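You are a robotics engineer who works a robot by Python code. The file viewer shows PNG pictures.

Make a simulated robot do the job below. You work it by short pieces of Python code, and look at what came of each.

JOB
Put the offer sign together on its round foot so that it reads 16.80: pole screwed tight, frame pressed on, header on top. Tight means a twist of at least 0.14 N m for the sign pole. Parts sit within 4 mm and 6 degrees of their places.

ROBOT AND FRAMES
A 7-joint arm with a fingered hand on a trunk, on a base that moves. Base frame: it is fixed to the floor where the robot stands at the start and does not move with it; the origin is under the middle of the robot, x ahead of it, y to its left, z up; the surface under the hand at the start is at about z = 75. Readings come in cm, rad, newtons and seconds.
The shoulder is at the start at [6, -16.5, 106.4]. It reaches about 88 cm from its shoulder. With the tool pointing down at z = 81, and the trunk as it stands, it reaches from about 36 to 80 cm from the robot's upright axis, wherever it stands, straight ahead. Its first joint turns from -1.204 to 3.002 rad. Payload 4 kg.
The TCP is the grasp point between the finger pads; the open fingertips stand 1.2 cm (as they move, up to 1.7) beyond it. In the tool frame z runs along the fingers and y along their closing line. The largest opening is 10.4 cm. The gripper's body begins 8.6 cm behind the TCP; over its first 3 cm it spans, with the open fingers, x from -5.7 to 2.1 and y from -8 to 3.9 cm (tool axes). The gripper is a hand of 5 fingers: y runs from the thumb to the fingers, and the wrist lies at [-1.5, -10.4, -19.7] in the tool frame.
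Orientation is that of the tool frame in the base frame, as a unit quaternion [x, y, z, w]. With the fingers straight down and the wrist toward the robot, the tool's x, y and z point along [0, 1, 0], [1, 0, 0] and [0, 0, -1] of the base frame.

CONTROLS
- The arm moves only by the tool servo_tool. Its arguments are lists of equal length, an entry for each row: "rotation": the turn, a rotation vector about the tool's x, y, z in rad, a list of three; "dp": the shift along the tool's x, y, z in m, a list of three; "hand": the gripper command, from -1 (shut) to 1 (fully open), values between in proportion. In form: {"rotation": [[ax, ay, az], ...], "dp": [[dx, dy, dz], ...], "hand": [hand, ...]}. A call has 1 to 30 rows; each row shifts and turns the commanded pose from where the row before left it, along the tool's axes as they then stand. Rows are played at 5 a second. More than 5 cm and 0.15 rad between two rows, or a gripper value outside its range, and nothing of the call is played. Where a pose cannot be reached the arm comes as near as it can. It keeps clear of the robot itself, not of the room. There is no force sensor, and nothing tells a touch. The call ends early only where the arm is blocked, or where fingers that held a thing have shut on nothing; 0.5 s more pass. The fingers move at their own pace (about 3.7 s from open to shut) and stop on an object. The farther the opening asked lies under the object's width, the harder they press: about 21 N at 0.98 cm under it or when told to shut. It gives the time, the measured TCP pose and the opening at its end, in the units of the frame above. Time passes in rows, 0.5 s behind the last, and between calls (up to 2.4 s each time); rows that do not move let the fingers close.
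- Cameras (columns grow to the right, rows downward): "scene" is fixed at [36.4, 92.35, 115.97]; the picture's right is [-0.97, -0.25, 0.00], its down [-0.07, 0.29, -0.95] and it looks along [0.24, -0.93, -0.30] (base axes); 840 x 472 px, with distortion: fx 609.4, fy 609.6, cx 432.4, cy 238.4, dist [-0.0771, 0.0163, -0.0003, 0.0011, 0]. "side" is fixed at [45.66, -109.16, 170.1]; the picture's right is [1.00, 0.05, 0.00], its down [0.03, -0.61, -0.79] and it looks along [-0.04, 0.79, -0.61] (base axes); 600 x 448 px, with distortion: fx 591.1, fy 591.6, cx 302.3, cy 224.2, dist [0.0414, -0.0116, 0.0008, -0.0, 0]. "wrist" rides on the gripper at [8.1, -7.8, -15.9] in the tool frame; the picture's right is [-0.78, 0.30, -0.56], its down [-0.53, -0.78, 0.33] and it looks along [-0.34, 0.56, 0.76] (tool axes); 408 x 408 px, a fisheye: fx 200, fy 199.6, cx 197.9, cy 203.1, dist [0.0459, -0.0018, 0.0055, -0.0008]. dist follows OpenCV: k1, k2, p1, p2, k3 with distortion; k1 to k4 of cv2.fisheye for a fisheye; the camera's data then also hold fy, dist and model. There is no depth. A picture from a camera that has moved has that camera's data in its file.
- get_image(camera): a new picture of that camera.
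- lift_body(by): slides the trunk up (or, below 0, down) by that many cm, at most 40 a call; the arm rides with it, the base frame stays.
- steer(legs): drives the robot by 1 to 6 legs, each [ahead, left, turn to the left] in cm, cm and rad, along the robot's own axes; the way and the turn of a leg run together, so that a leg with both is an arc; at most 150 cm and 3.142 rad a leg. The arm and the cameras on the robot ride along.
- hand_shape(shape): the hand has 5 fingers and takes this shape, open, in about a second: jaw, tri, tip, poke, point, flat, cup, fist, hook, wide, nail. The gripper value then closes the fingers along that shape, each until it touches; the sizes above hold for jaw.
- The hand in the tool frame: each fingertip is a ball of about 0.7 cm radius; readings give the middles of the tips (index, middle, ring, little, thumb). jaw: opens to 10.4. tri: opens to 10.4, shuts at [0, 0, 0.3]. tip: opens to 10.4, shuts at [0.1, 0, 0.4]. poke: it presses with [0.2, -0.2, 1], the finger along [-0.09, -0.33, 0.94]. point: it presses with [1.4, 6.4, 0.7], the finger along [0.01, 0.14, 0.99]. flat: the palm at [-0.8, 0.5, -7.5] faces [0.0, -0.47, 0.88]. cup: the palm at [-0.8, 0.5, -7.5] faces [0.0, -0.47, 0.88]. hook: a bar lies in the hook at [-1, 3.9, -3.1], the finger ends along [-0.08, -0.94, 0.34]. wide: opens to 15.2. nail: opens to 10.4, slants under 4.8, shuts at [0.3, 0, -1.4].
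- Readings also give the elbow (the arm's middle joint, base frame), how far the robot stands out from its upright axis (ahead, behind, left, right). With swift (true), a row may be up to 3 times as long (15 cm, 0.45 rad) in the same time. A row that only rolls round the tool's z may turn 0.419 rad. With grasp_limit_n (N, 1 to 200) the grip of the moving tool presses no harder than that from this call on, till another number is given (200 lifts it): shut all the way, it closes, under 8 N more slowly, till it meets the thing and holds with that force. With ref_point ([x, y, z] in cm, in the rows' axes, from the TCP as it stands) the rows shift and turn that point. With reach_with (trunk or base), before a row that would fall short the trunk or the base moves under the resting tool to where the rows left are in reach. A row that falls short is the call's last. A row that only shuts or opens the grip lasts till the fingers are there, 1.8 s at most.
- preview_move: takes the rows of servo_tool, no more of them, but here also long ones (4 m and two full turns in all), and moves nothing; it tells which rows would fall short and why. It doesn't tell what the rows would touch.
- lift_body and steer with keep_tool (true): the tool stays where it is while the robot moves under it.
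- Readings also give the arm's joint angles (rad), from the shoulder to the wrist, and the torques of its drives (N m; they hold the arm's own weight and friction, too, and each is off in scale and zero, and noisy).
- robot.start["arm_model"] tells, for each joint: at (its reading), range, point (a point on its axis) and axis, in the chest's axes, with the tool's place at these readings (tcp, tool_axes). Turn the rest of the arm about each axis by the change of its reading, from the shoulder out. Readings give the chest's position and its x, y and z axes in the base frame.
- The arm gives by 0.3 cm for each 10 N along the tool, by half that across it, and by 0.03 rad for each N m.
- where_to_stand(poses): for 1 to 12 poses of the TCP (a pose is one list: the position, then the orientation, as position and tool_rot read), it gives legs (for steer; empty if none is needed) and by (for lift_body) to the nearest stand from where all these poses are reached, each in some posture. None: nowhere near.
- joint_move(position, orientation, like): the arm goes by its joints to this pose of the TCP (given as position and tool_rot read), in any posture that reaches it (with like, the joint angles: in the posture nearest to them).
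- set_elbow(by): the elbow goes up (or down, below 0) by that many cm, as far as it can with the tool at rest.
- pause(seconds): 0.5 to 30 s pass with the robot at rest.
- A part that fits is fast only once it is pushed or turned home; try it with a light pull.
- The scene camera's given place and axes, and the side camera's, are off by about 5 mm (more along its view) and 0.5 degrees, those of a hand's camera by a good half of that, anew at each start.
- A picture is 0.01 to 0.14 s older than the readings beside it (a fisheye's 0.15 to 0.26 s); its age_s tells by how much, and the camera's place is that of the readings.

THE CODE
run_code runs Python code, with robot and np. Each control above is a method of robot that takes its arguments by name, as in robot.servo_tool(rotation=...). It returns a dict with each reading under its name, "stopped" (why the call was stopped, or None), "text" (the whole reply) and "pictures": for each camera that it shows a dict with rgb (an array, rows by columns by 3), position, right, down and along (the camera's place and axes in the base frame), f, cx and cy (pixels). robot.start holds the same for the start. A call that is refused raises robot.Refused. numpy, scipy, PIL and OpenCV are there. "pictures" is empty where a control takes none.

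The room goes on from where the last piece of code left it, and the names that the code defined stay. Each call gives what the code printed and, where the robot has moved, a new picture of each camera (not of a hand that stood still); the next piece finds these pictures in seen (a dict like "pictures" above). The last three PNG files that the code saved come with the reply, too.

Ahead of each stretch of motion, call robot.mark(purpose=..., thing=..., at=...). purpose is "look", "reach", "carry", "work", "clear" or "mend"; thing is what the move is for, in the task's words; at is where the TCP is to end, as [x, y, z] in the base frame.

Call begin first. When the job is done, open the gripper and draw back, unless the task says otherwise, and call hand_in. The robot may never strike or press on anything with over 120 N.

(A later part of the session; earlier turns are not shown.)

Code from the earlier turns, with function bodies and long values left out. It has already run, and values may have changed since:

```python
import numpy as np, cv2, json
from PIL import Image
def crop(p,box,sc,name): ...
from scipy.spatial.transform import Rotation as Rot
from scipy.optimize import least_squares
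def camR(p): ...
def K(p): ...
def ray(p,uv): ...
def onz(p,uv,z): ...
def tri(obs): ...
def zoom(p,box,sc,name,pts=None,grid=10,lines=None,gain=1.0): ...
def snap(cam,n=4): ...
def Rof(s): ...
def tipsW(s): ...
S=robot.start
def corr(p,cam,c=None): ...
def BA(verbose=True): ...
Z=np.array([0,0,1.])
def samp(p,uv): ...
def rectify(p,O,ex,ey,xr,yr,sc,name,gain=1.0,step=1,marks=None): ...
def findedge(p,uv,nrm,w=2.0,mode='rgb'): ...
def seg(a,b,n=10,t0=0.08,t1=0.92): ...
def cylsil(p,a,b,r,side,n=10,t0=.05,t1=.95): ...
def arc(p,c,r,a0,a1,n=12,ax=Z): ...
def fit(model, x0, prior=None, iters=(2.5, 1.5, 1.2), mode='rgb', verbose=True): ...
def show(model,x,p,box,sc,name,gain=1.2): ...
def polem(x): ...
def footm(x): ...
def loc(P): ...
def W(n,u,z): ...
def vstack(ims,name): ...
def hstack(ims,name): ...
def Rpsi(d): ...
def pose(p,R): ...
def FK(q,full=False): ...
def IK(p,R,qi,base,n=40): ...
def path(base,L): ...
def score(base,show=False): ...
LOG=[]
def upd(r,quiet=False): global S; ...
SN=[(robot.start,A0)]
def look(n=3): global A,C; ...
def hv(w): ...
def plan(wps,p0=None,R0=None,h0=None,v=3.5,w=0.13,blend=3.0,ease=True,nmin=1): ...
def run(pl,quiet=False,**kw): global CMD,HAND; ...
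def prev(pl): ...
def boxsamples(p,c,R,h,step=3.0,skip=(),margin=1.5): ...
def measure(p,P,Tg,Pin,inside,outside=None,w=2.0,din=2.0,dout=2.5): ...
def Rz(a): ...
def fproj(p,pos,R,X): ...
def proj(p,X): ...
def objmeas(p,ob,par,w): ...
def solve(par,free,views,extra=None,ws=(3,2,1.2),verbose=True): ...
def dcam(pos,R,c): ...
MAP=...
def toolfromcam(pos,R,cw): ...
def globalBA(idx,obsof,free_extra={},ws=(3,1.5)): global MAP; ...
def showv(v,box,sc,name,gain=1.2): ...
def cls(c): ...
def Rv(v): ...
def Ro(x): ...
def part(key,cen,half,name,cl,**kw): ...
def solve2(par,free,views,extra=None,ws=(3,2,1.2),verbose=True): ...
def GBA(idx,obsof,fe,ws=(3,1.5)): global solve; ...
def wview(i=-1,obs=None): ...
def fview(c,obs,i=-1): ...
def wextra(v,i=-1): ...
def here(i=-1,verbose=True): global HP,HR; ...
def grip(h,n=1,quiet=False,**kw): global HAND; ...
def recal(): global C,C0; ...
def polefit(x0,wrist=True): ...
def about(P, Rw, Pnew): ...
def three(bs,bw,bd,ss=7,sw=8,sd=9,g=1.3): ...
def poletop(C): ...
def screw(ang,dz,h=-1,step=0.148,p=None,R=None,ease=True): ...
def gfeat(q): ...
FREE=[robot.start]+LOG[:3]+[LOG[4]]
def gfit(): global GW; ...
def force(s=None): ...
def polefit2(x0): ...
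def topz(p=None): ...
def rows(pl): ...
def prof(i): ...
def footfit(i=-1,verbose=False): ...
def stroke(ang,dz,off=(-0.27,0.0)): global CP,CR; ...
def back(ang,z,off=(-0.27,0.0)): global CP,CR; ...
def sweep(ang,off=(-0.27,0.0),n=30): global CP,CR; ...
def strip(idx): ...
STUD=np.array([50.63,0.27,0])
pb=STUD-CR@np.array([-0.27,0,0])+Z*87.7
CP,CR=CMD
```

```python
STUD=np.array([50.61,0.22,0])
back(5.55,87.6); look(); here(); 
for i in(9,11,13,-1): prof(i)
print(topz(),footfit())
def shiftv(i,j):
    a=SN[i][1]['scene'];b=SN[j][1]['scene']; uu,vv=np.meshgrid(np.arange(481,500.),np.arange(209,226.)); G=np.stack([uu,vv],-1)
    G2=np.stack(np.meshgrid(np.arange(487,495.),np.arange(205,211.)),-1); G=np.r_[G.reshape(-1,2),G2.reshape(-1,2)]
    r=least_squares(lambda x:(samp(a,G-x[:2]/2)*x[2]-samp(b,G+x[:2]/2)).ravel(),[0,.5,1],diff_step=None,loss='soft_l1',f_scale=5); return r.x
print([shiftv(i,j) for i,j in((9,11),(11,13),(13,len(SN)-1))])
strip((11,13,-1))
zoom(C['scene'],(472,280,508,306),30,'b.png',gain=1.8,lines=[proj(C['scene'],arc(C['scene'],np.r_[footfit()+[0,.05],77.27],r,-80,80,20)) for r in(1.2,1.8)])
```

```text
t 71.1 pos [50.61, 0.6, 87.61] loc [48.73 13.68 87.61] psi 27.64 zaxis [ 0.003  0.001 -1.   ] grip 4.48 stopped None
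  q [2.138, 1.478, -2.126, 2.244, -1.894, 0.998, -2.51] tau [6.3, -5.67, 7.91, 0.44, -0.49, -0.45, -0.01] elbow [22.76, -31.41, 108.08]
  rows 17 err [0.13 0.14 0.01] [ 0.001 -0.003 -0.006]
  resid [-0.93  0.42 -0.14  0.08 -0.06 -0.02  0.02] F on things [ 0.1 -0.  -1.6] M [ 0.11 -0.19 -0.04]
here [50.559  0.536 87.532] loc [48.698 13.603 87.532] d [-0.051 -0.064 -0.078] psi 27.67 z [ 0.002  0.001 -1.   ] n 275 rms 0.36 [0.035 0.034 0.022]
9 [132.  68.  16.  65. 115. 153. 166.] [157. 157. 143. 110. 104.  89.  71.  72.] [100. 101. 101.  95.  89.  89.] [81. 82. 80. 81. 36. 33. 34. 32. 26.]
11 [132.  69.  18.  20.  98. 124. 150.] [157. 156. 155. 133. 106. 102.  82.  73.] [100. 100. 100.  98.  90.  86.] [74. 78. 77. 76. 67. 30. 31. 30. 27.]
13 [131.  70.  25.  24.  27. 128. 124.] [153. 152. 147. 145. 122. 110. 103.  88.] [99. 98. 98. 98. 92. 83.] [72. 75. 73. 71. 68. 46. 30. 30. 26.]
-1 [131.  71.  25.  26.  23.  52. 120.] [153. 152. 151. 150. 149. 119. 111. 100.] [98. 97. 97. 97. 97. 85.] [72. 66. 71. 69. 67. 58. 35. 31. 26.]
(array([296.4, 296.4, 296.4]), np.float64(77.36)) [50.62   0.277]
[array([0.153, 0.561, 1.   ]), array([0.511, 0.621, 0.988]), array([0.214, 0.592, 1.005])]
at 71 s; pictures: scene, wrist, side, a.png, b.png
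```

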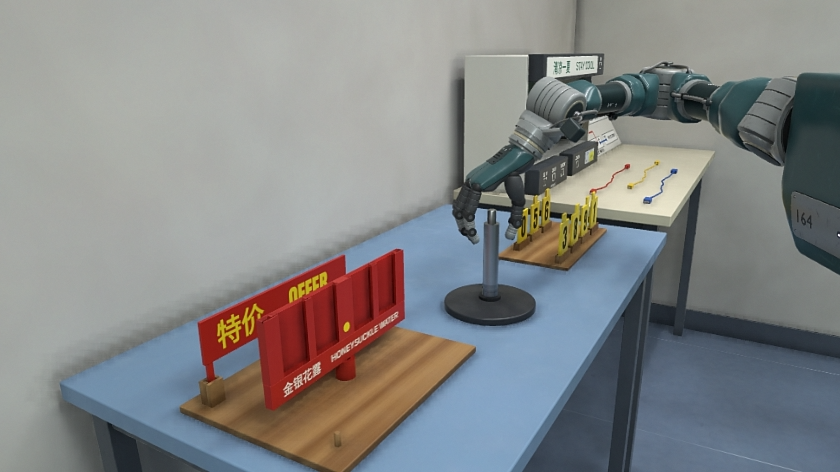

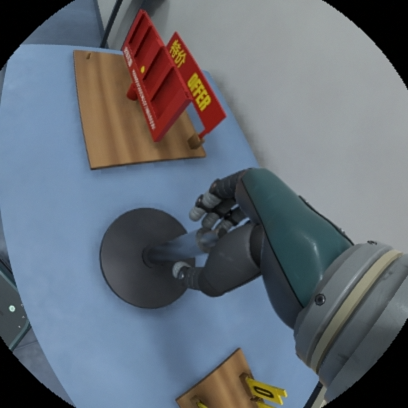

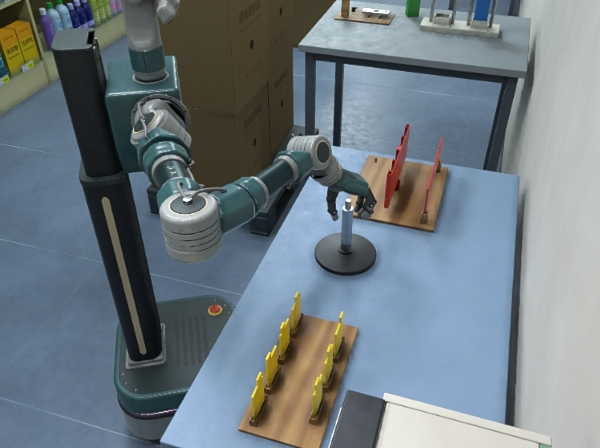

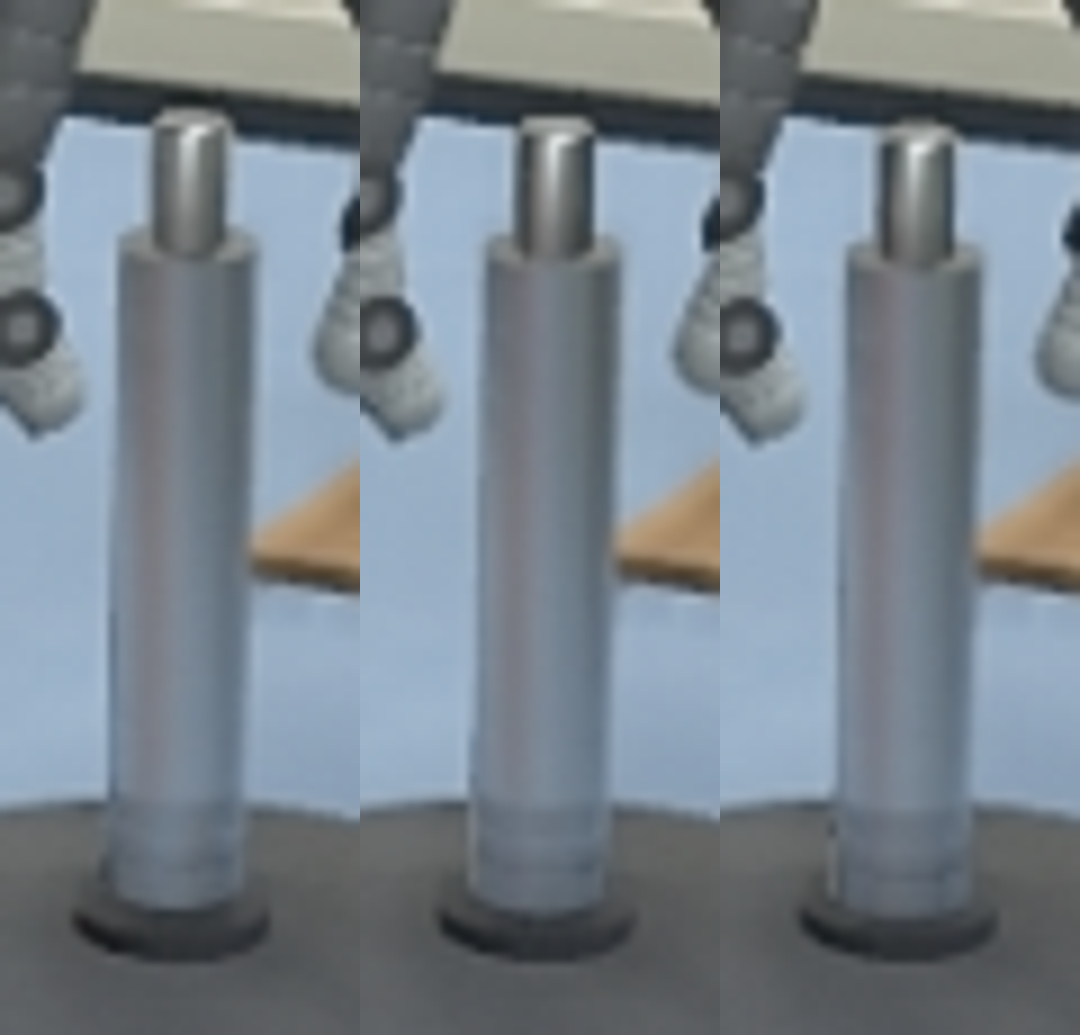

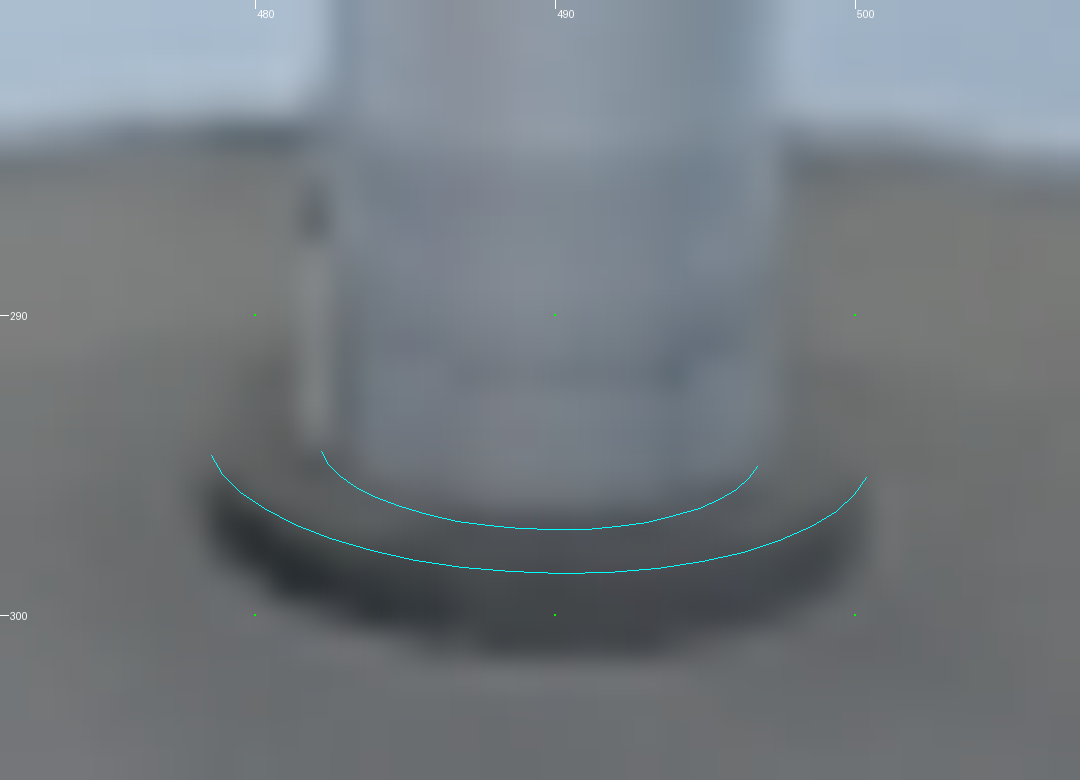

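```python
grip(-1,1,True); force(); done=0
for k in range(5):
    F_,M_=sweep(1.11,n=7); done+=1.11
    if M_[2]<-0.22: break
print('turned',done); look(); prof(-1); print(topz(),footfit())
```

```text
resid [-0.04  0.25  0.02 -0.67 -0.23  0.2   0.01] F on things [ 0.9 -1.1 -0.1] M [-0.02  0.05 -0.06]
t 75.0 pos [50.84, 0.51, 87.59] loc [48.98 13.65 87.59] psi -36.26 zaxis [ 0.007 -0.001 -1.   ] grip 1.43 stopped None
  q [2.079, 1.093, -2.115, 2.264, -2.044, 1.639, -1.121] tau [9.5, -3.75, 6.97, 0.46, -0.11, 1.37, -0.14] elbow [32.24, -24.26, 113.9]
  err [ 0.07  0.07 -0.01] [-0.001 -0.007 -0.011] [[0.64, 1.29, 0.43], [-1.14, 1.55, 0.39], [-2.69, 0.79, 0.01], [-4.15, 1.0, -1.19], [0.04, -1.61, 0.19]]
  resid [-0.61  0.45 -0.09  0.72  0.49  0.77 -0.05] F on things [-4.  -1.5  1.7] M [-0.14 -0.09 -0.16]
t 76.8 pos [51.04, 0.19, 87.6] loc [49.25 13.39 87.6 ] psi -99.64 zaxis [ 0.008 -0.005 -1.   ] grip 1.37 stopped None
  q [2.011, 0.819, -2.11, 1.878, -1.484, 1.927, -0.206] tau [12.6, -3.16, 7.39, 1.14, 1.39, 1.78, -0.34] elbow [37.64, -16.97, 116.04]
  err [0.16 0.01 0.  ] [-0.005 -0.008 -0.008] [[0.8, 1.22, 0.35], [-1.14, 1.55, 0.39], [-2.69, 0.79, 0.01], [-4.15, 1.0, -1.19], [0.04, -1.61, 0.19]]
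  resid [-0.72 -0.4   0.35  1.82  1.31  0.8  -0.2 ] F on things [-7.1  1.3  2.6] M [-0.24 -0.05  0.03]
t 78.6 pos [50.79, -0.17, 87.52] loc [49.1  12.98 87.52] psi -163.42 zaxis [ 0.003 -0.01  -1.   ] grip 1.49 stopped None
  q [1.941, 0.845, -2.091, 1.539, -0.979, 1.899, 0.586] tau [13.89, -5.41, 8.51, 0.62, 2.02, 0.65, -0.31] elbow [38.12, -17.48, 114.09]
  err [ 0.1  -0.13 -0.08] [-0.01  -0.003 -0.011] [[0.49, 1.31, 0.38], [-1.11, 1.51, 0.4], [-2.69, 0.79, 0.01], [-4.15, 1.0, -1.19], [0.05, -1.68, 0.31]]
  resid [-0.64 -2.67  1.02  1.38  1.36 -0.16 -0.18] F on things [-2.8  6.6  0.5] M [-0.39  0.29  0.14]
t 80.4 pos [50.23, -0.06, 87.57] loc [48.53 12.94 87.57] psi 133.07 zaxis [-0.005 -0.009 -1.   ] grip 1.46 stopped None
  q [2.016, 1.103, -2.147, 1.604, -0.738, 1.48, 1.412] tau [13.42, -6.72, 9.92, 0.29, 1.74, -0.33, -0.17] elbow [32.58, -24.43, 112.78]
  err [-0.18 -0.09 -0.03] [-0.009  0.005 -0.009] [[0.51, 1.16, 0.27], [-1.11, 1.51, 0.4], [-2.69, 0.79, 0.01], [-4.15, 1.0, -1.19], [0.0, -1.71, 0.18]]
  resid [ 1.01 -2.2   1.57  0.79  0.83 -0.51 -0.07] F on things [0.6 5.5 2. ] M [-0.29  0.06  0.16]
t 82.2 pos [50.19, 0.41, 87.46] loc [48.37 13.39 87.46] psi 69.49 zaxis [ 0.002 -0.    -1.   ] grip 1.47 stopped None
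  q [2.119, 1.443, -2.133, 1.997, -1.21, 0.951, 2.608] tau [8.42, -6.78, 9.51, -0.8, 0.08, -1.15, -0.11] elbow [24.02, -30.69, 108.56]
  err [-0.17  0.1  -0.14] [-0.    -0.002 -0.009] [[0.71, 1.07, 0.43], [-1.11, 1.51, 0.4], [-2.69, 0.79, 0.01], [-4.15, 1.0, -1.19], [-0.02, -1.7, 0.27]]
  resid [ 0.13 -0.56  0.86 -1.11 -0.23 -0.56 -0.08] F on things [3.9 0.8 0.2] M [0.   0.22 0.14]
turned 5.550000000000001
-1 [57. 63. 60. 58. 58. 55. 66.] [95. 82. 70. 63. 59. 76. 85. 92.] [99. 98. 98. 97. 98. 95.] [73. 67. 62. 69. 65. 62. 54. 44. 31.]
(array([298. , 298. , 298.4]), np.float64(77.05)) [50.617  0.271]
at 82 s; pictures: scene, wrist, side
```

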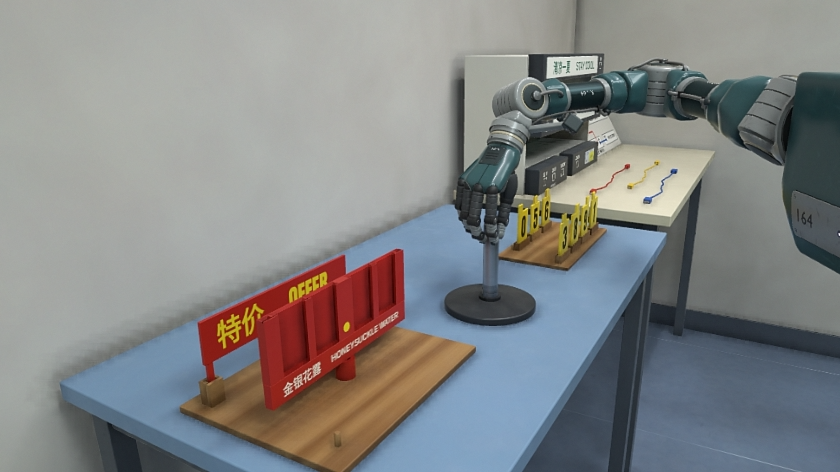

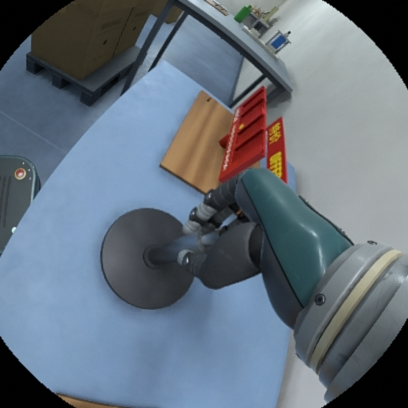

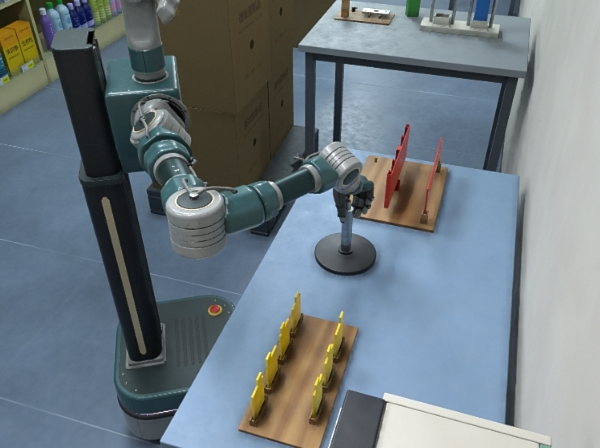

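```python
back(5.55,87.5); look(); here(); prof(15); prof(-1); print(footfit(),shiftv(15,len(SN)-1),len(SN)-1)
strip((13,15,-1))
zoom(C['scene'],(472,280,508,306),30,'b.png',gain=1.8,lines=[proj(C['scene'],arc(C['scene'],np.r_[footfit()+[0,.05],77.27],r,-80,80,20)) for r in(1.2,1.8)])
```

```text
t 87.0 pos [50.48, 0.48, 87.51] loc [48.64 13.53 87.51] psi 27.48 zaxis [ 0.006 -0.001 -1.   ] grip 4.24 stopped None
  q [2.142, 1.482, -2.133, 2.251, -1.908, 0.998, -2.499] tau [6.14, -5.84, 8.19, 0.28, -0.36, -0.44, -0.05] elbow [22.62, -31.42, 108.27]
  rows 17 err [-0.    0.02  0.01] [-0.001 -0.006 -0.009]
  resid [-0.85  0.28  0.18 -0.09  0.03 -0.02 -0.03] F on things [ 0.2 -0.4 -0.5] M [0.12 0.01 0.1 ]
here [50.397  0.511 87.482] loc [48.547 13.537 87.482] d [-0.083  0.031 -0.028] psi 27.45 z [ 0.006 -0.    -1.   ] n 68 rms 0.42 [0.043 0.043 0.041]
15 [131.  71.  25.  26.  23.  52. 120.] [153. 152. 151. 150. 149. 119. 111. 100.] [98. 97. 97. 97. 97. 85.] [72. 66. 71. 69. 67. 58. 35. 31. 26.]
-1 [131.  71.  25.  27.  26.  26.  86.] [153. 154. 153. 152. 150. 137. 114. 101.] [97. 98. 97. 97. 97. 93.] [71. 65. 61. 67. 63. 61. 52. 41. 27.]
[50.611  0.282] [0.027 0.481 0.999] 17
at 87 s; pictures: scene, wrist, side, a.png, b.png
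```

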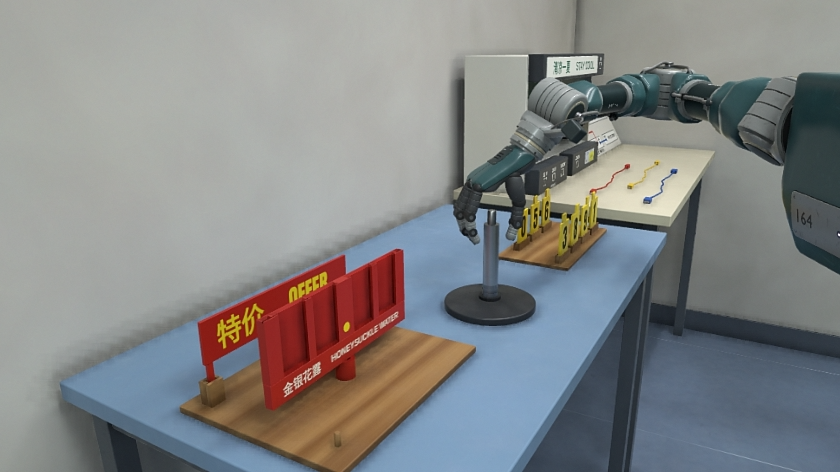

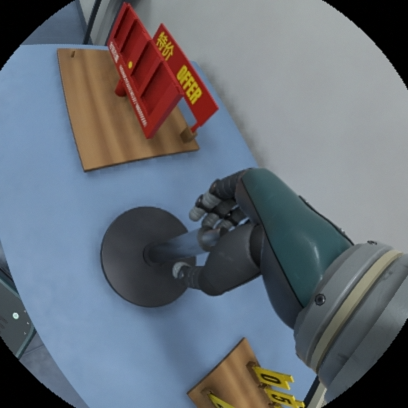

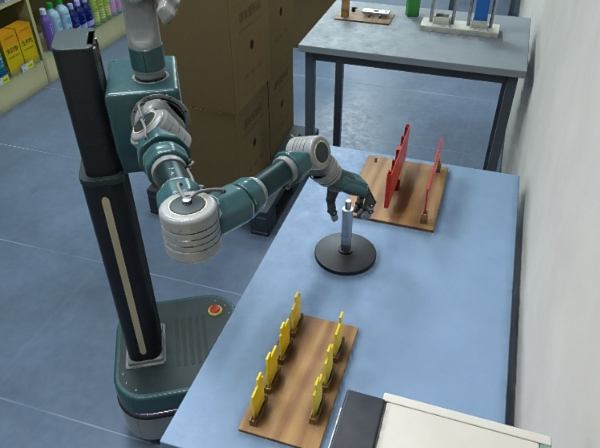

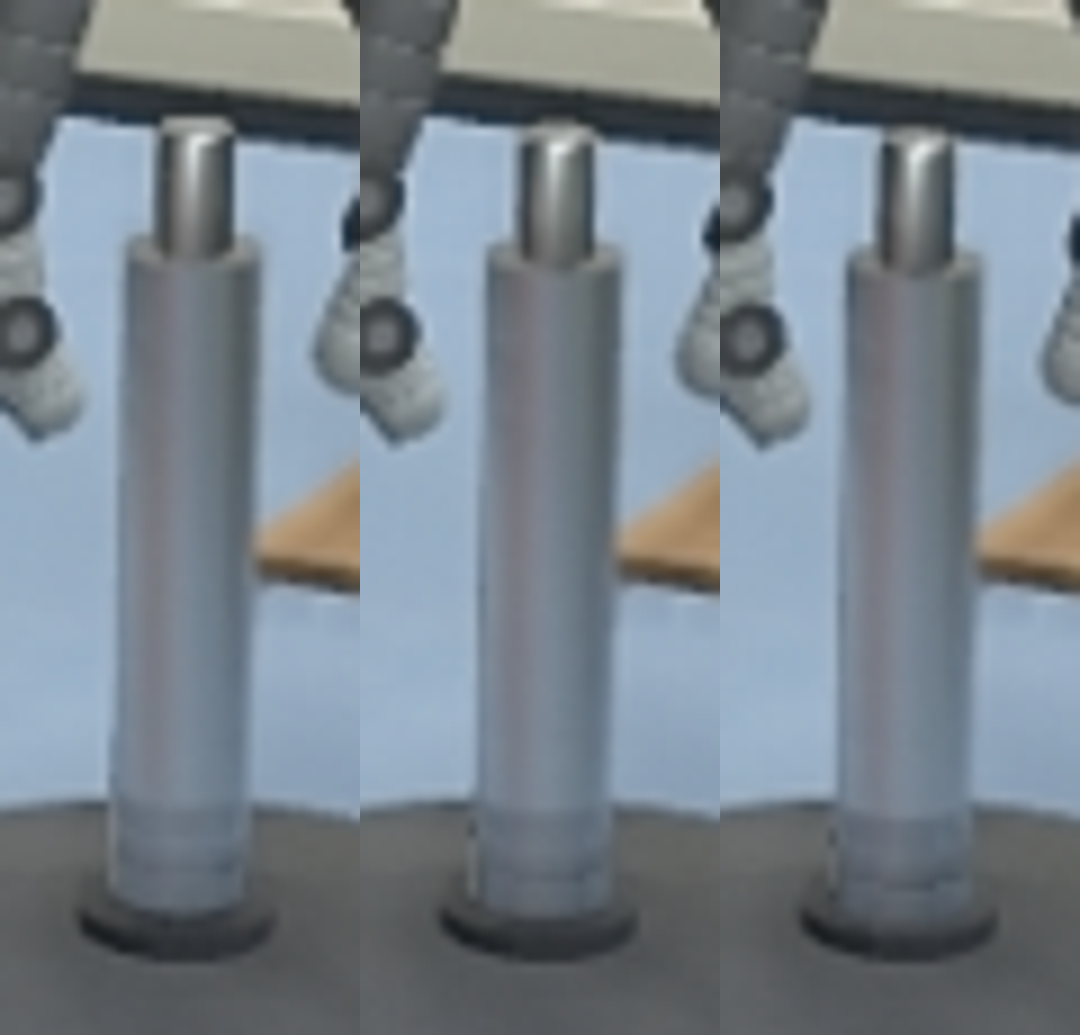

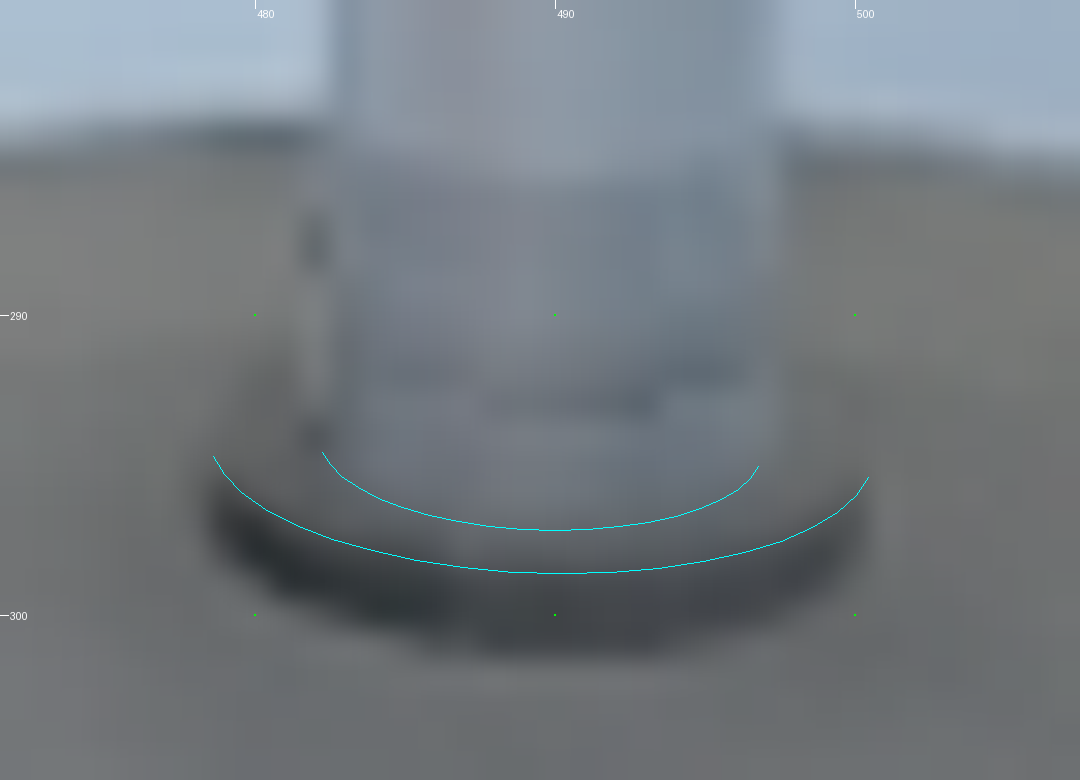

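```python
grip(-1,1,True); force(); done=0
for k in range(2):
    F_,M_=sweep(0.555,n=5); done+=.555; look(8)
    if M_[2]<-0.3: break
print('turned',done); prof(-1); print(footfit())
from scipy.ndimage import gaussian_filter
ims=[]
for i in(0,15,17,-1):
    a=SN[i][1]['side']['rgb'][228:278,310:380]@[.3,.59,.11]; h=gaussian_filter(a,.7)-gaussian_filter(a,3); ims.append(Image.fromarray(np.clip(128+h*40,0,255).astype(np.uint8)).resize((420,300),Image.BICUBIC).convert('RGB'))
hstack(ims,'a.png')
zoom(C['wrist'],(90,195,235,315),7,'b.png',gain=1.4)
```

```text
resid [-0.4  -0.15  0.12 -0.56 -0.14  0.05 -0.07] F on things [ 1.5 -0.1 -0.4] M [-0.05  0.15  0.07]
t 90.4 pos [50.62, 0.91, 87.57] loc [48.66 13.98 87.57] psi -4.30 zaxis [ 0.009 -0.    -1.   ] grip 1.38 stopped None
  q [2.077, 1.326, -2.093, 2.33, -2.155, 1.321, -1.73] tau [8.33, -3.5, 7.78, -2.04, -1.59, 1.38, -0.16] elbow [26.88, -28.98, 110.27]
  err [-0.01  0.42  0.07] [-0.    -0.009 -0.009] [[0.57, 1.19, 0.31], [-1.14, 1.63, 0.51], [-2.63, 0.97, 0.0], [-4.25, 1.2, -1.35], [-0.23, -1.56, 0.25]]
  resid [ 0.28  1.45  0.32 -2.18 -0.88  1.24 -0.09] F on things [ 2.2 -5.7  1.4] M [-0.07 -0.01 -0.12]
t 91.9 pos [51.31, 0.7, 87.62] loc [49.38 13.96 87.62] psi -36.26 zaxis [ 0.019  0.003 -1.   ] grip 0.9 stopped None
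  q [2.04, 1.105, -2.07, 2.269, -2.07, 1.656, -1.121] tau [7.15, -3.2, 4.37, 2.48, 1.78, 1.78, -0.39] elbow [32.33, -24.4, 113.24]
  err [0.54 0.26 0.12] [ 0.003 -0.019 -0.011] [[0.68, 0.95, 0.33], [-1.11, 1.61, 0.53], [-2.69, 0.69, 0.15], [-4.3, 0.89, -1.29], [0.74, -0.02, -0.13]]
  resid [-2.68  0.71 -2.6   2.63  2.25  1.15 -0.22] F on things [-10.8  -2.1  -1.6] M [-0.15 -0.01 -0.29]
turned 1.11
-1 [34. 32. 20. 23. 76. 57. 49.] [141. 145. 146. 136.  48.  31.  35.  41.] [92. 92. 92. 91. 82. 74.] [61. 64. 64. 62. 58. 39. 29. 22. 22.]
[50.678  0.186]
at 92 s; pictures: scene, wrist, side, a.png, b.png
```

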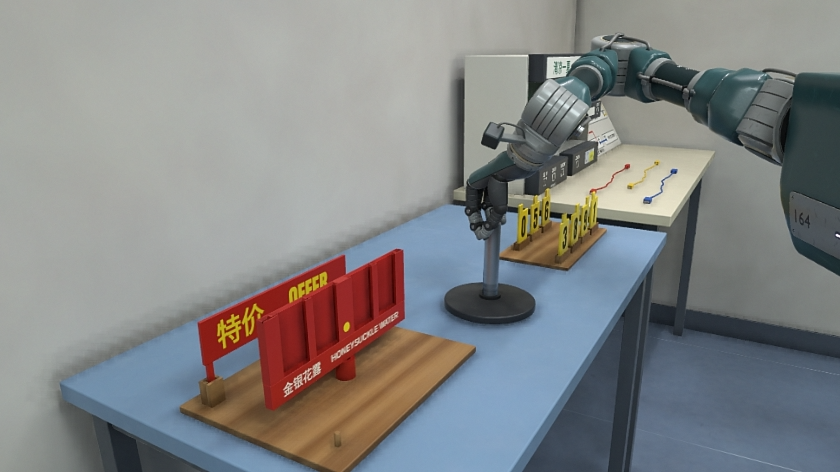

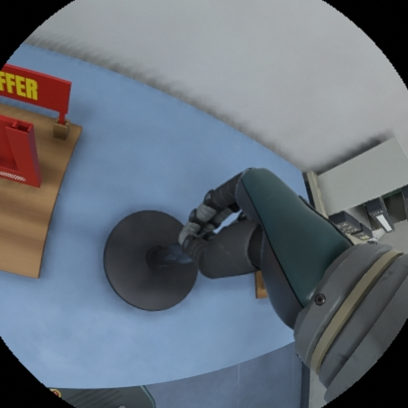

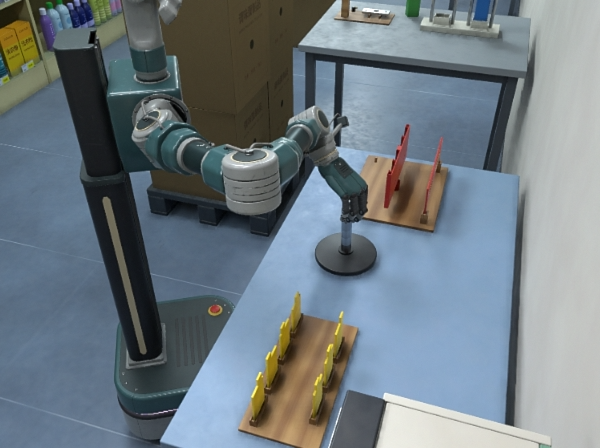

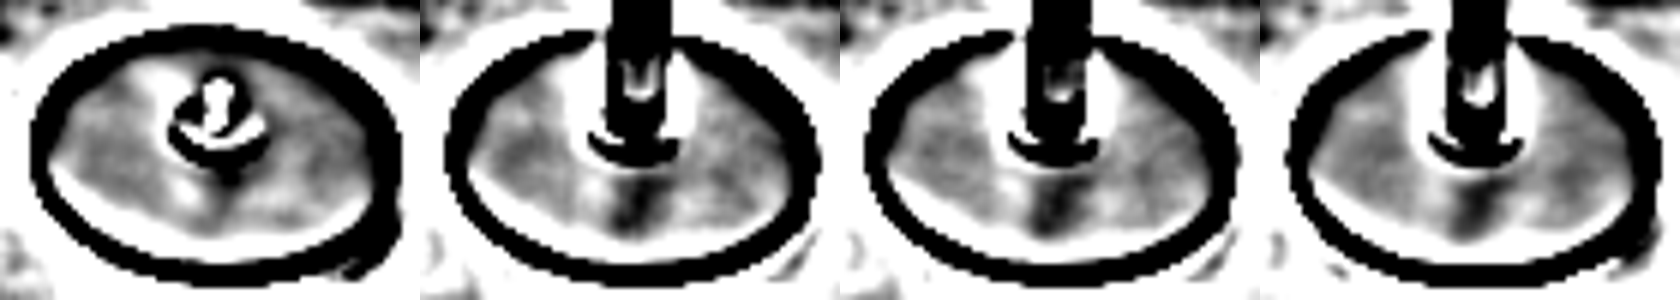

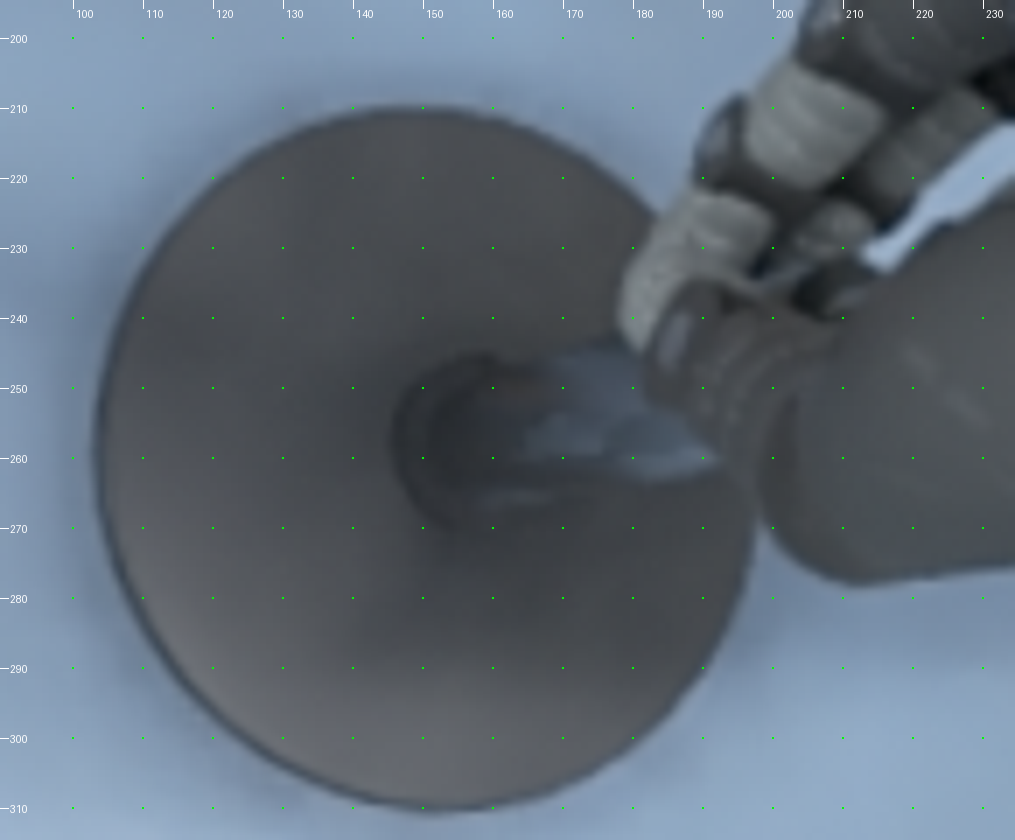

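```python
def force2(s,pm=.08,c=None):
    F,J=gfeat(s['joint angles']); r=np.array(s['joint torques'])-np.c_[F,np.eye(7)]@GW; Rc=np.array(s['chest axes']).T
    sg=np.array([.5,.4,.3,.35,.1,.12,.04])
    A_=np.r_[J.T/sg[:,None],np.diag([1/30]*3+[1/pm,1/pm,1/2])]; w=np.linalg.lstsq(A_,np.r_[r/sg,np.zeros(6)],rcond=None)[0]
    sd=np.sqrt(np.diag(np.linalg.inv(A_.T@A_))); F_=Rc@w[:3]; M_=Rc@w[3:]
    c=np.r_[STUD[:2],s['position'][2]] if c is None else c
    return F_,M_+np.cross((np.array(s['position'])-c)/100,F_),sd[5]
for s_ in LOG[4:]:
    F_,M_,sd=force2(s_); R_=Rof(s_); print(s_['t'],'psi %4.0f'%np.degrees(np.arctan2(R_[1,1],R_[0,1])),'g',s_['grip_width'],'Ftool',(R_.T@F_).round(1),'Mz %.2f +- %.2f'%(M_[2],sd),'thumb',s_['fingertips'][4],'idx',s_['fingertips'][0])
grip(hv(4.6),1); force(); look(); here(); print(footfit(),shiftv(17,len(SN)-1)); prof(17); prof(-1)
three((440,180,540,330),(115,195,235,310),(305,170,390,285))
```

```text
12.9 psi   25 g 1.5 Ftool [-0.1 -0.2 -1.2] Mz -0.05 +- 0.07 thumb [-0.07, -1.52, 0.27] idx [0.69, 1.46, 0.4]
14.1 psi   25 g 1.51 Ftool [-1.   0.8  8.7] Mz 0.19 +- 0.07 thumb [0.07, -1.49, 0.22] idx [0.69, 1.46, 0.4]
18.5 psi -129 g 1.49 Ftool [-0.5  0.8 -1.1] Mz 0.12 +- 0.06 thumb [0.07, -1.49, 0.22] idx [0.74, 1.55, 0.27]
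19.2 psi -129 g 1.54 Ftool [-3.5  0.5 -1.1] Mz 0.11 +- 0.06 thumb [0.16, -1.61, 0.31] idx [0.77, 1.45, 0.46]
23.6 psi   73 g 1.55 Ftool [-2.1  3.2  4.1] Mz 0.20 +- 0.07 thumb [0.03, -1.68, 0.26] idx [0.63, 1.41, 0.31]
28.7 psi   28 g 4.44 Ftool [-0.2 -1.9 -1.2] Mz -0.02 +- 0.07 thumb [-0.02, -2.96, 0.26] idx [0.62, 2.9, 0.41]
30.4 psi   28 g 1.58 Ftool [-1.1 -0.4  0.4] Mz 0.04 +- 0.07 thumb [0.05, -1.63, 0.26] idx [0.64, 1.39, 0.39]
36.8 psi  144 g 1.45 Ftool [-6.2  3.4 -0.3] Mz 0.02 +- 0.06 thumb [0.05, -1.67, 0.28] idx [0.65, 1.35, 0.44]
39.1 psi   70 g 1.41 Ftool [-1.1  1.4 -1.4] Mz -0.07 +- 0.07 thumb [-0.25, -1.66, 0.38] idx [0.61, 1.24, 0.48]
44.0 psi   28 g 4.3 Ftool [ 0.1 -0.3 -0. ] Mz 0.05 +- 0.07 thumb [-0.01, -2.99, 0.3] idx [0.65, 2.88, 0.4]
45.8 psi   28 g 1.68 Ftool [-0.7  2.3  0.3] Mz -0.04 +- 0.07 thumb [0.11, -1.61, 0.25] idx [0.69, 1.37, 0.38]
52.2 psi   70 g 1.46 Ftool [-2.5  4.  -1.5] Mz -0.06 +- 0.07 thumb [-0.03, -1.59, 0.32] idx [0.55, 1.09, 0.31]
57.1 psi   28 g 4.46 Ftool [-0.2 -0.7 -0.4] Mz 0.05 +- 0.07 thumb [0.02, -2.97, 0.27] idx [0.64, 2.92, 0.35]
59.6 psi   28 g 1.67 Ftool [-1.4  1.1  0.3] Mz 0.04 +- 0.07 thumb [-0.04, -1.57, 0.33] idx [0.63, 1.33, 0.47]
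66.0 psi   70 g 1.43 Ftool [-3.4  3.2 -0.8] Mz -0.07 +- 0.07 thumb [-0.12, -1.55, 0.27] idx [0.67, 1.1, 0.41]
71.1 psi   28 g 4.48 Ftool [-0.1  0.6  1.1] Mz -0.04 +- 0.07 thumb [-0.05, -2.99, 0.28] idx [0.63, 2.99, 0.35]
73.2 psi   27 g 1.62 Ftool [-1.4  0.1  0. ] Mz -0.08 +- 0.07 thumb [0.15, -1.7, 0.16] idx [0.64, 1.29, 0.43]
75.0 psi  -36 g 1.43 Ftool [-3.9 -2.  -2.2] Mz -0.11 +- 0.07 thumb [0.04, -1.61, 0.19] idx [0.64, 1.29, 0.43]
76.8 psi -100 g 1.37 Ftool [-6.9  0.5 -3.1] Mz 0.00 +- 0.07 thumb [0.04, -1.61, 0.19] idx [0.8, 1.22, 0.35]
78.6 psi -163 g 1.49 Ftool [-6.3  2.2 -1. ] Mz 0.05 +- 0.06 thumb [0.05, -1.68, 0.31] idx [0.49, 1.31, 0.38]
80.4 psi  133 g 1.46 Ftool [-3.4  3.2 -2. ] Mz 0.04 +- 0.06 thumb [0.0, -1.71, 0.18] idx [0.51, 1.16, 0.27]
82.2 psi   69 g 1.47 Ftool [-2.6  1.7 -0.4] Mz 0.02 +- 0.07 thumb [-0.02, -1.7, 0.27] idx [0.71, 1.07, 0.43]
87.0 psi   27 g 4.24 Ftool [-0.1  0.   0.3] Mz 0.04 +- 0.07 thumb [-0.06, -3.01, 0.35] idx [0.57, 2.9, 0.44]
88.9 psi   27 g 1.59 Ftool [-0.8  0.7  0.5] Mz 0.05 +- 0.07 thumb [0.15, -1.52, 0.38] idx [0.66, 1.38, 0.44]
90.4 psi   -4 g 1.38 Ftool [-5.8  2.6 -1.6] Mz -0.11 +- 0.07 thumb [-0.23, -1.56, 0.25] idx [0.57, 1.19, 0.31]
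91.9 psi  -36 g 0.9 Ftool [-8.5 -7.2  1.2] Mz -0.20 +- 0.07 thumb [0.74, -0.02, -0.13] idx [0.68, 0.95, 0.33]
t 93.0 pos [50.68, 0.6, 87.47] loc [48.8  13.7  87.47] psi -36.15 zaxis [ 0.003 -0.001 -1.   ] grip 4.38 stopped None
  q [2.037, 1.105, -2.073, 2.269, -2.059, 1.656, -1.124] tau [10.57, -3.54, 7.5, -0.36, -0.64, 0.63, -0.09] elbow [32.04, -24.66, 113.17]
  tips [[0.57, 3.05, 0.38], [-1.07, 3.06, 0.44], [-2.68, 2.93, 0.02], [-4.32, 3.28, -1.23], [-0.01, -3.09, 0.24]]
  resid [ 0.59  0.36  0.42 -0.2  -0.05  0.02  0.01] F on things [ 0.1 -0.7  1.6] M [0.18 0.12 0.05]
here [50.594  0.56  87.391] loc [48.725 13.635 87.391] d [-0.086 -0.04  -0.079] psi -36.18 z [ 0.004  0.    -1.   ] n 132 rms 0.33 [0.034 0.034 0.023]
[50.701 -0.066] [-9.474 -2.326  0.482]
17 [131.  71.  25.  27.  26.  26.  86.] [153. 154. 153. 152. 150. 137. 114. 101.] [97. 98. 97. 97. 97. 93.] [71. 65. 61. 67. 63. 61. 52. 41. 27.]
-1 [73. 48. 33. 30. 27. 28. 22.] [24. 34. 36. 14. 14. 43. 51. 75.] [95. 95. 95. 94. 92. 79.] [64. 59. 64. 61. 59. 49. 31. 26. 23.]
at 93 s; pictures: scene, wrist, side, a.png, b.png, c.png
```

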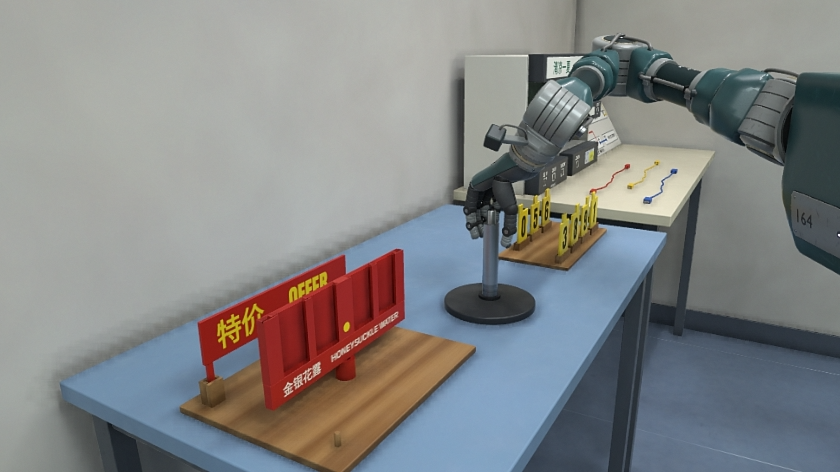

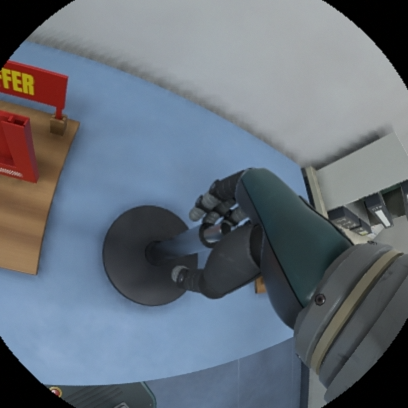

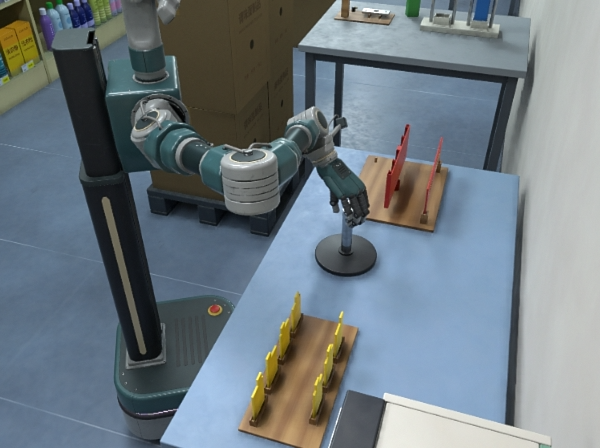

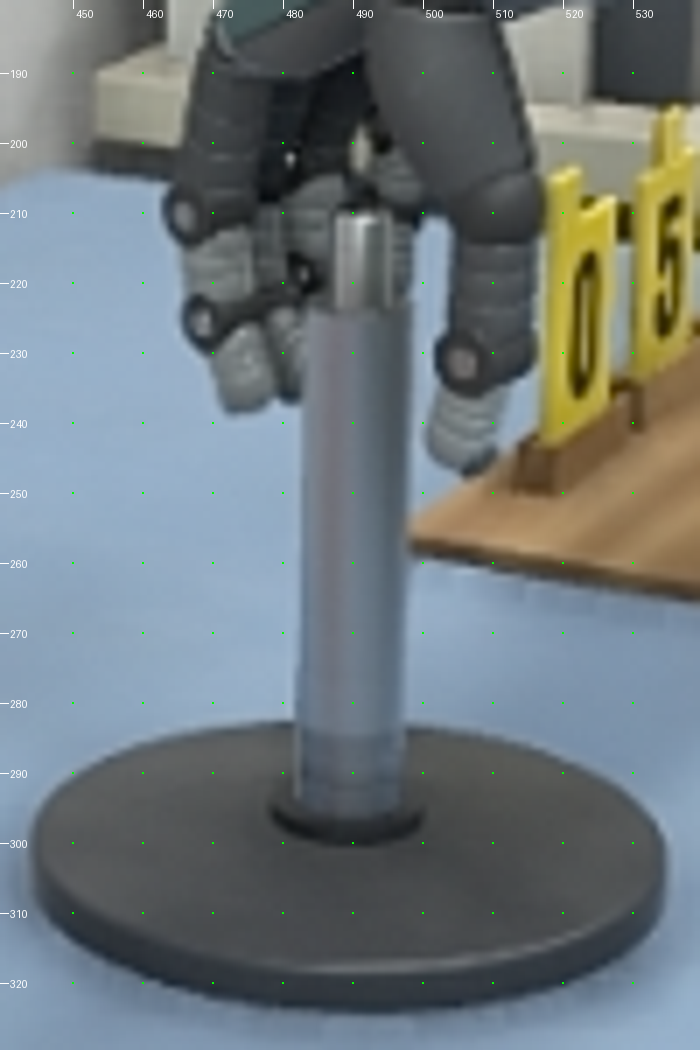

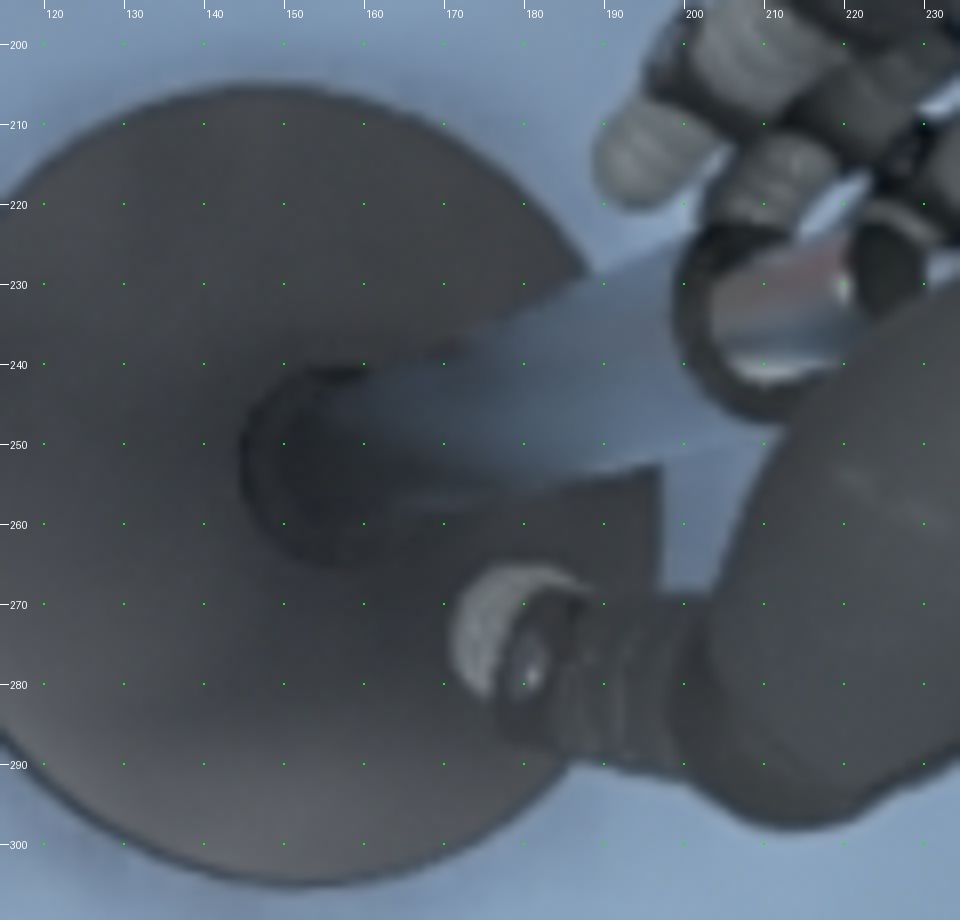

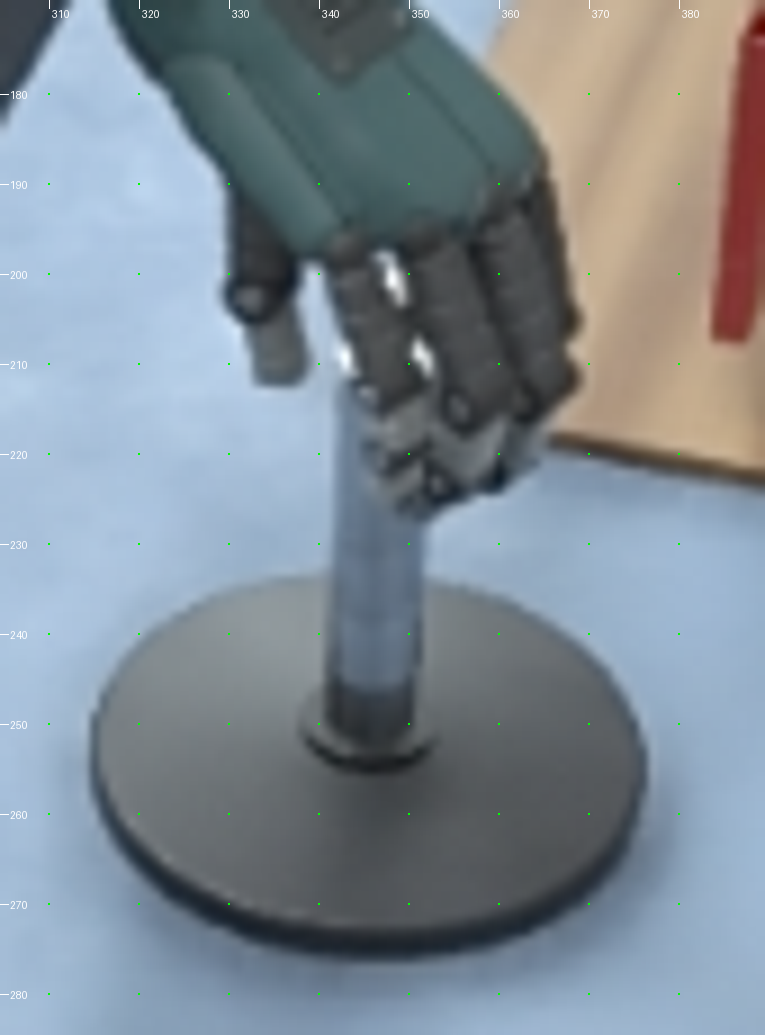

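```python
FREE.append(S); gfit()
MAP['foot'][:2]=footfit()-[.03,0]; here(); STUD=np.r_[MAP['foot'][:2]+[.02,.03],0]
def inhand(s):
    T=np.array(s['fingertips'])[[0,1,4],:2]; r=least_squares(lambda x:np.linalg.norm(T-x[:2],axis=1)-x[2],[0,0,1.7]); return r.x
def rep():
    F_,M_,sd=force2(S); print('  >> Ftool',(Rof(S).T@F_).round(1),'Mz %.2f'%M_[2],'pole in grip',inhand(S))
off=(0.15,0.0); Rn=Rpsi(-36); pb=STUD-Rn@np.array([off[0],off[1],0])+Z*86.6
robot.mark(purpose='work',thing='sign pole',at=[float(a) for a in pb])
run(((HP,HR),[(pb,Rn,hv(4.0)),(pb,Rn,-1)])); CP,CR=CMD; rep()
sweep(0.4,off,n=5); rep()
```

```text
here [50.586  0.555 87.389] loc [48.718 13.629 87.389] d [-0.094 -0.045 -0.081] psi -36.18 z [ 0.004  0.    -1.   ] n 162 rms 0.26 [0.031 0.033 0.021]
t 95.3 pos [50.67, -0.14, 86.63] loc [48.98 12.98 86.63] psi -36.26 zaxis [-0.006 -0.001 -1.   ] grip 1.59 stopped None
  q [2.025, 1.127, -2.086, 2.267, -2.079, 1.642, -1.141] tau [10.39, -4.48, 7.52, -0.56, -0.89, 0.53, -0.07] elbow [31.91, -24.8, 112.37]
  rows 2 err [0.07 0.02 0.03] [-0.001  0.006 -0.004]
  >> Ftool [ 0.7  0.7 -0.5] Mz 0.05 pole in grip [0.012 0.092 1.782]
t 96.8 pos [50.84, -0.16, 86.72] loc [49.15 13.   86.72] psi -58.57 zaxis [ 0.004 -0.005 -1.   ] grip 1.43 stopped None
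  q [1.967, 0.997, -2.037, 2.161, -1.916, 1.824, -0.775] tau [11.92, -2.15, 7.08, -0.56, -0.61, 1.24, 0.01] elbow [35.12, -21.52, 113.21]
  err [ 0.28 -0.05  0.12] [-0.005 -0.004  0.006] [[0.84, 1.53, 0.38], [-1.08, 1.39, 0.43], [-2.73, 0.89, -0.03], [-4.38, 1.06, -1.2], [-0.39, -1.53, 0.15]]
  resid [ 0.59  0.82 -0.04 -0.42 -0.18  0.44  0.09] F on things [ 0.1 -2.3  1.3] M [ 0.14 -0.03 -0.04]
  >> Ftool [-0.7  1.7 -1.2] Mz -0.10 pole in grip [-0.021  0.099  1.67 ]
at 97 s; pictures: scene, wrist, side
```

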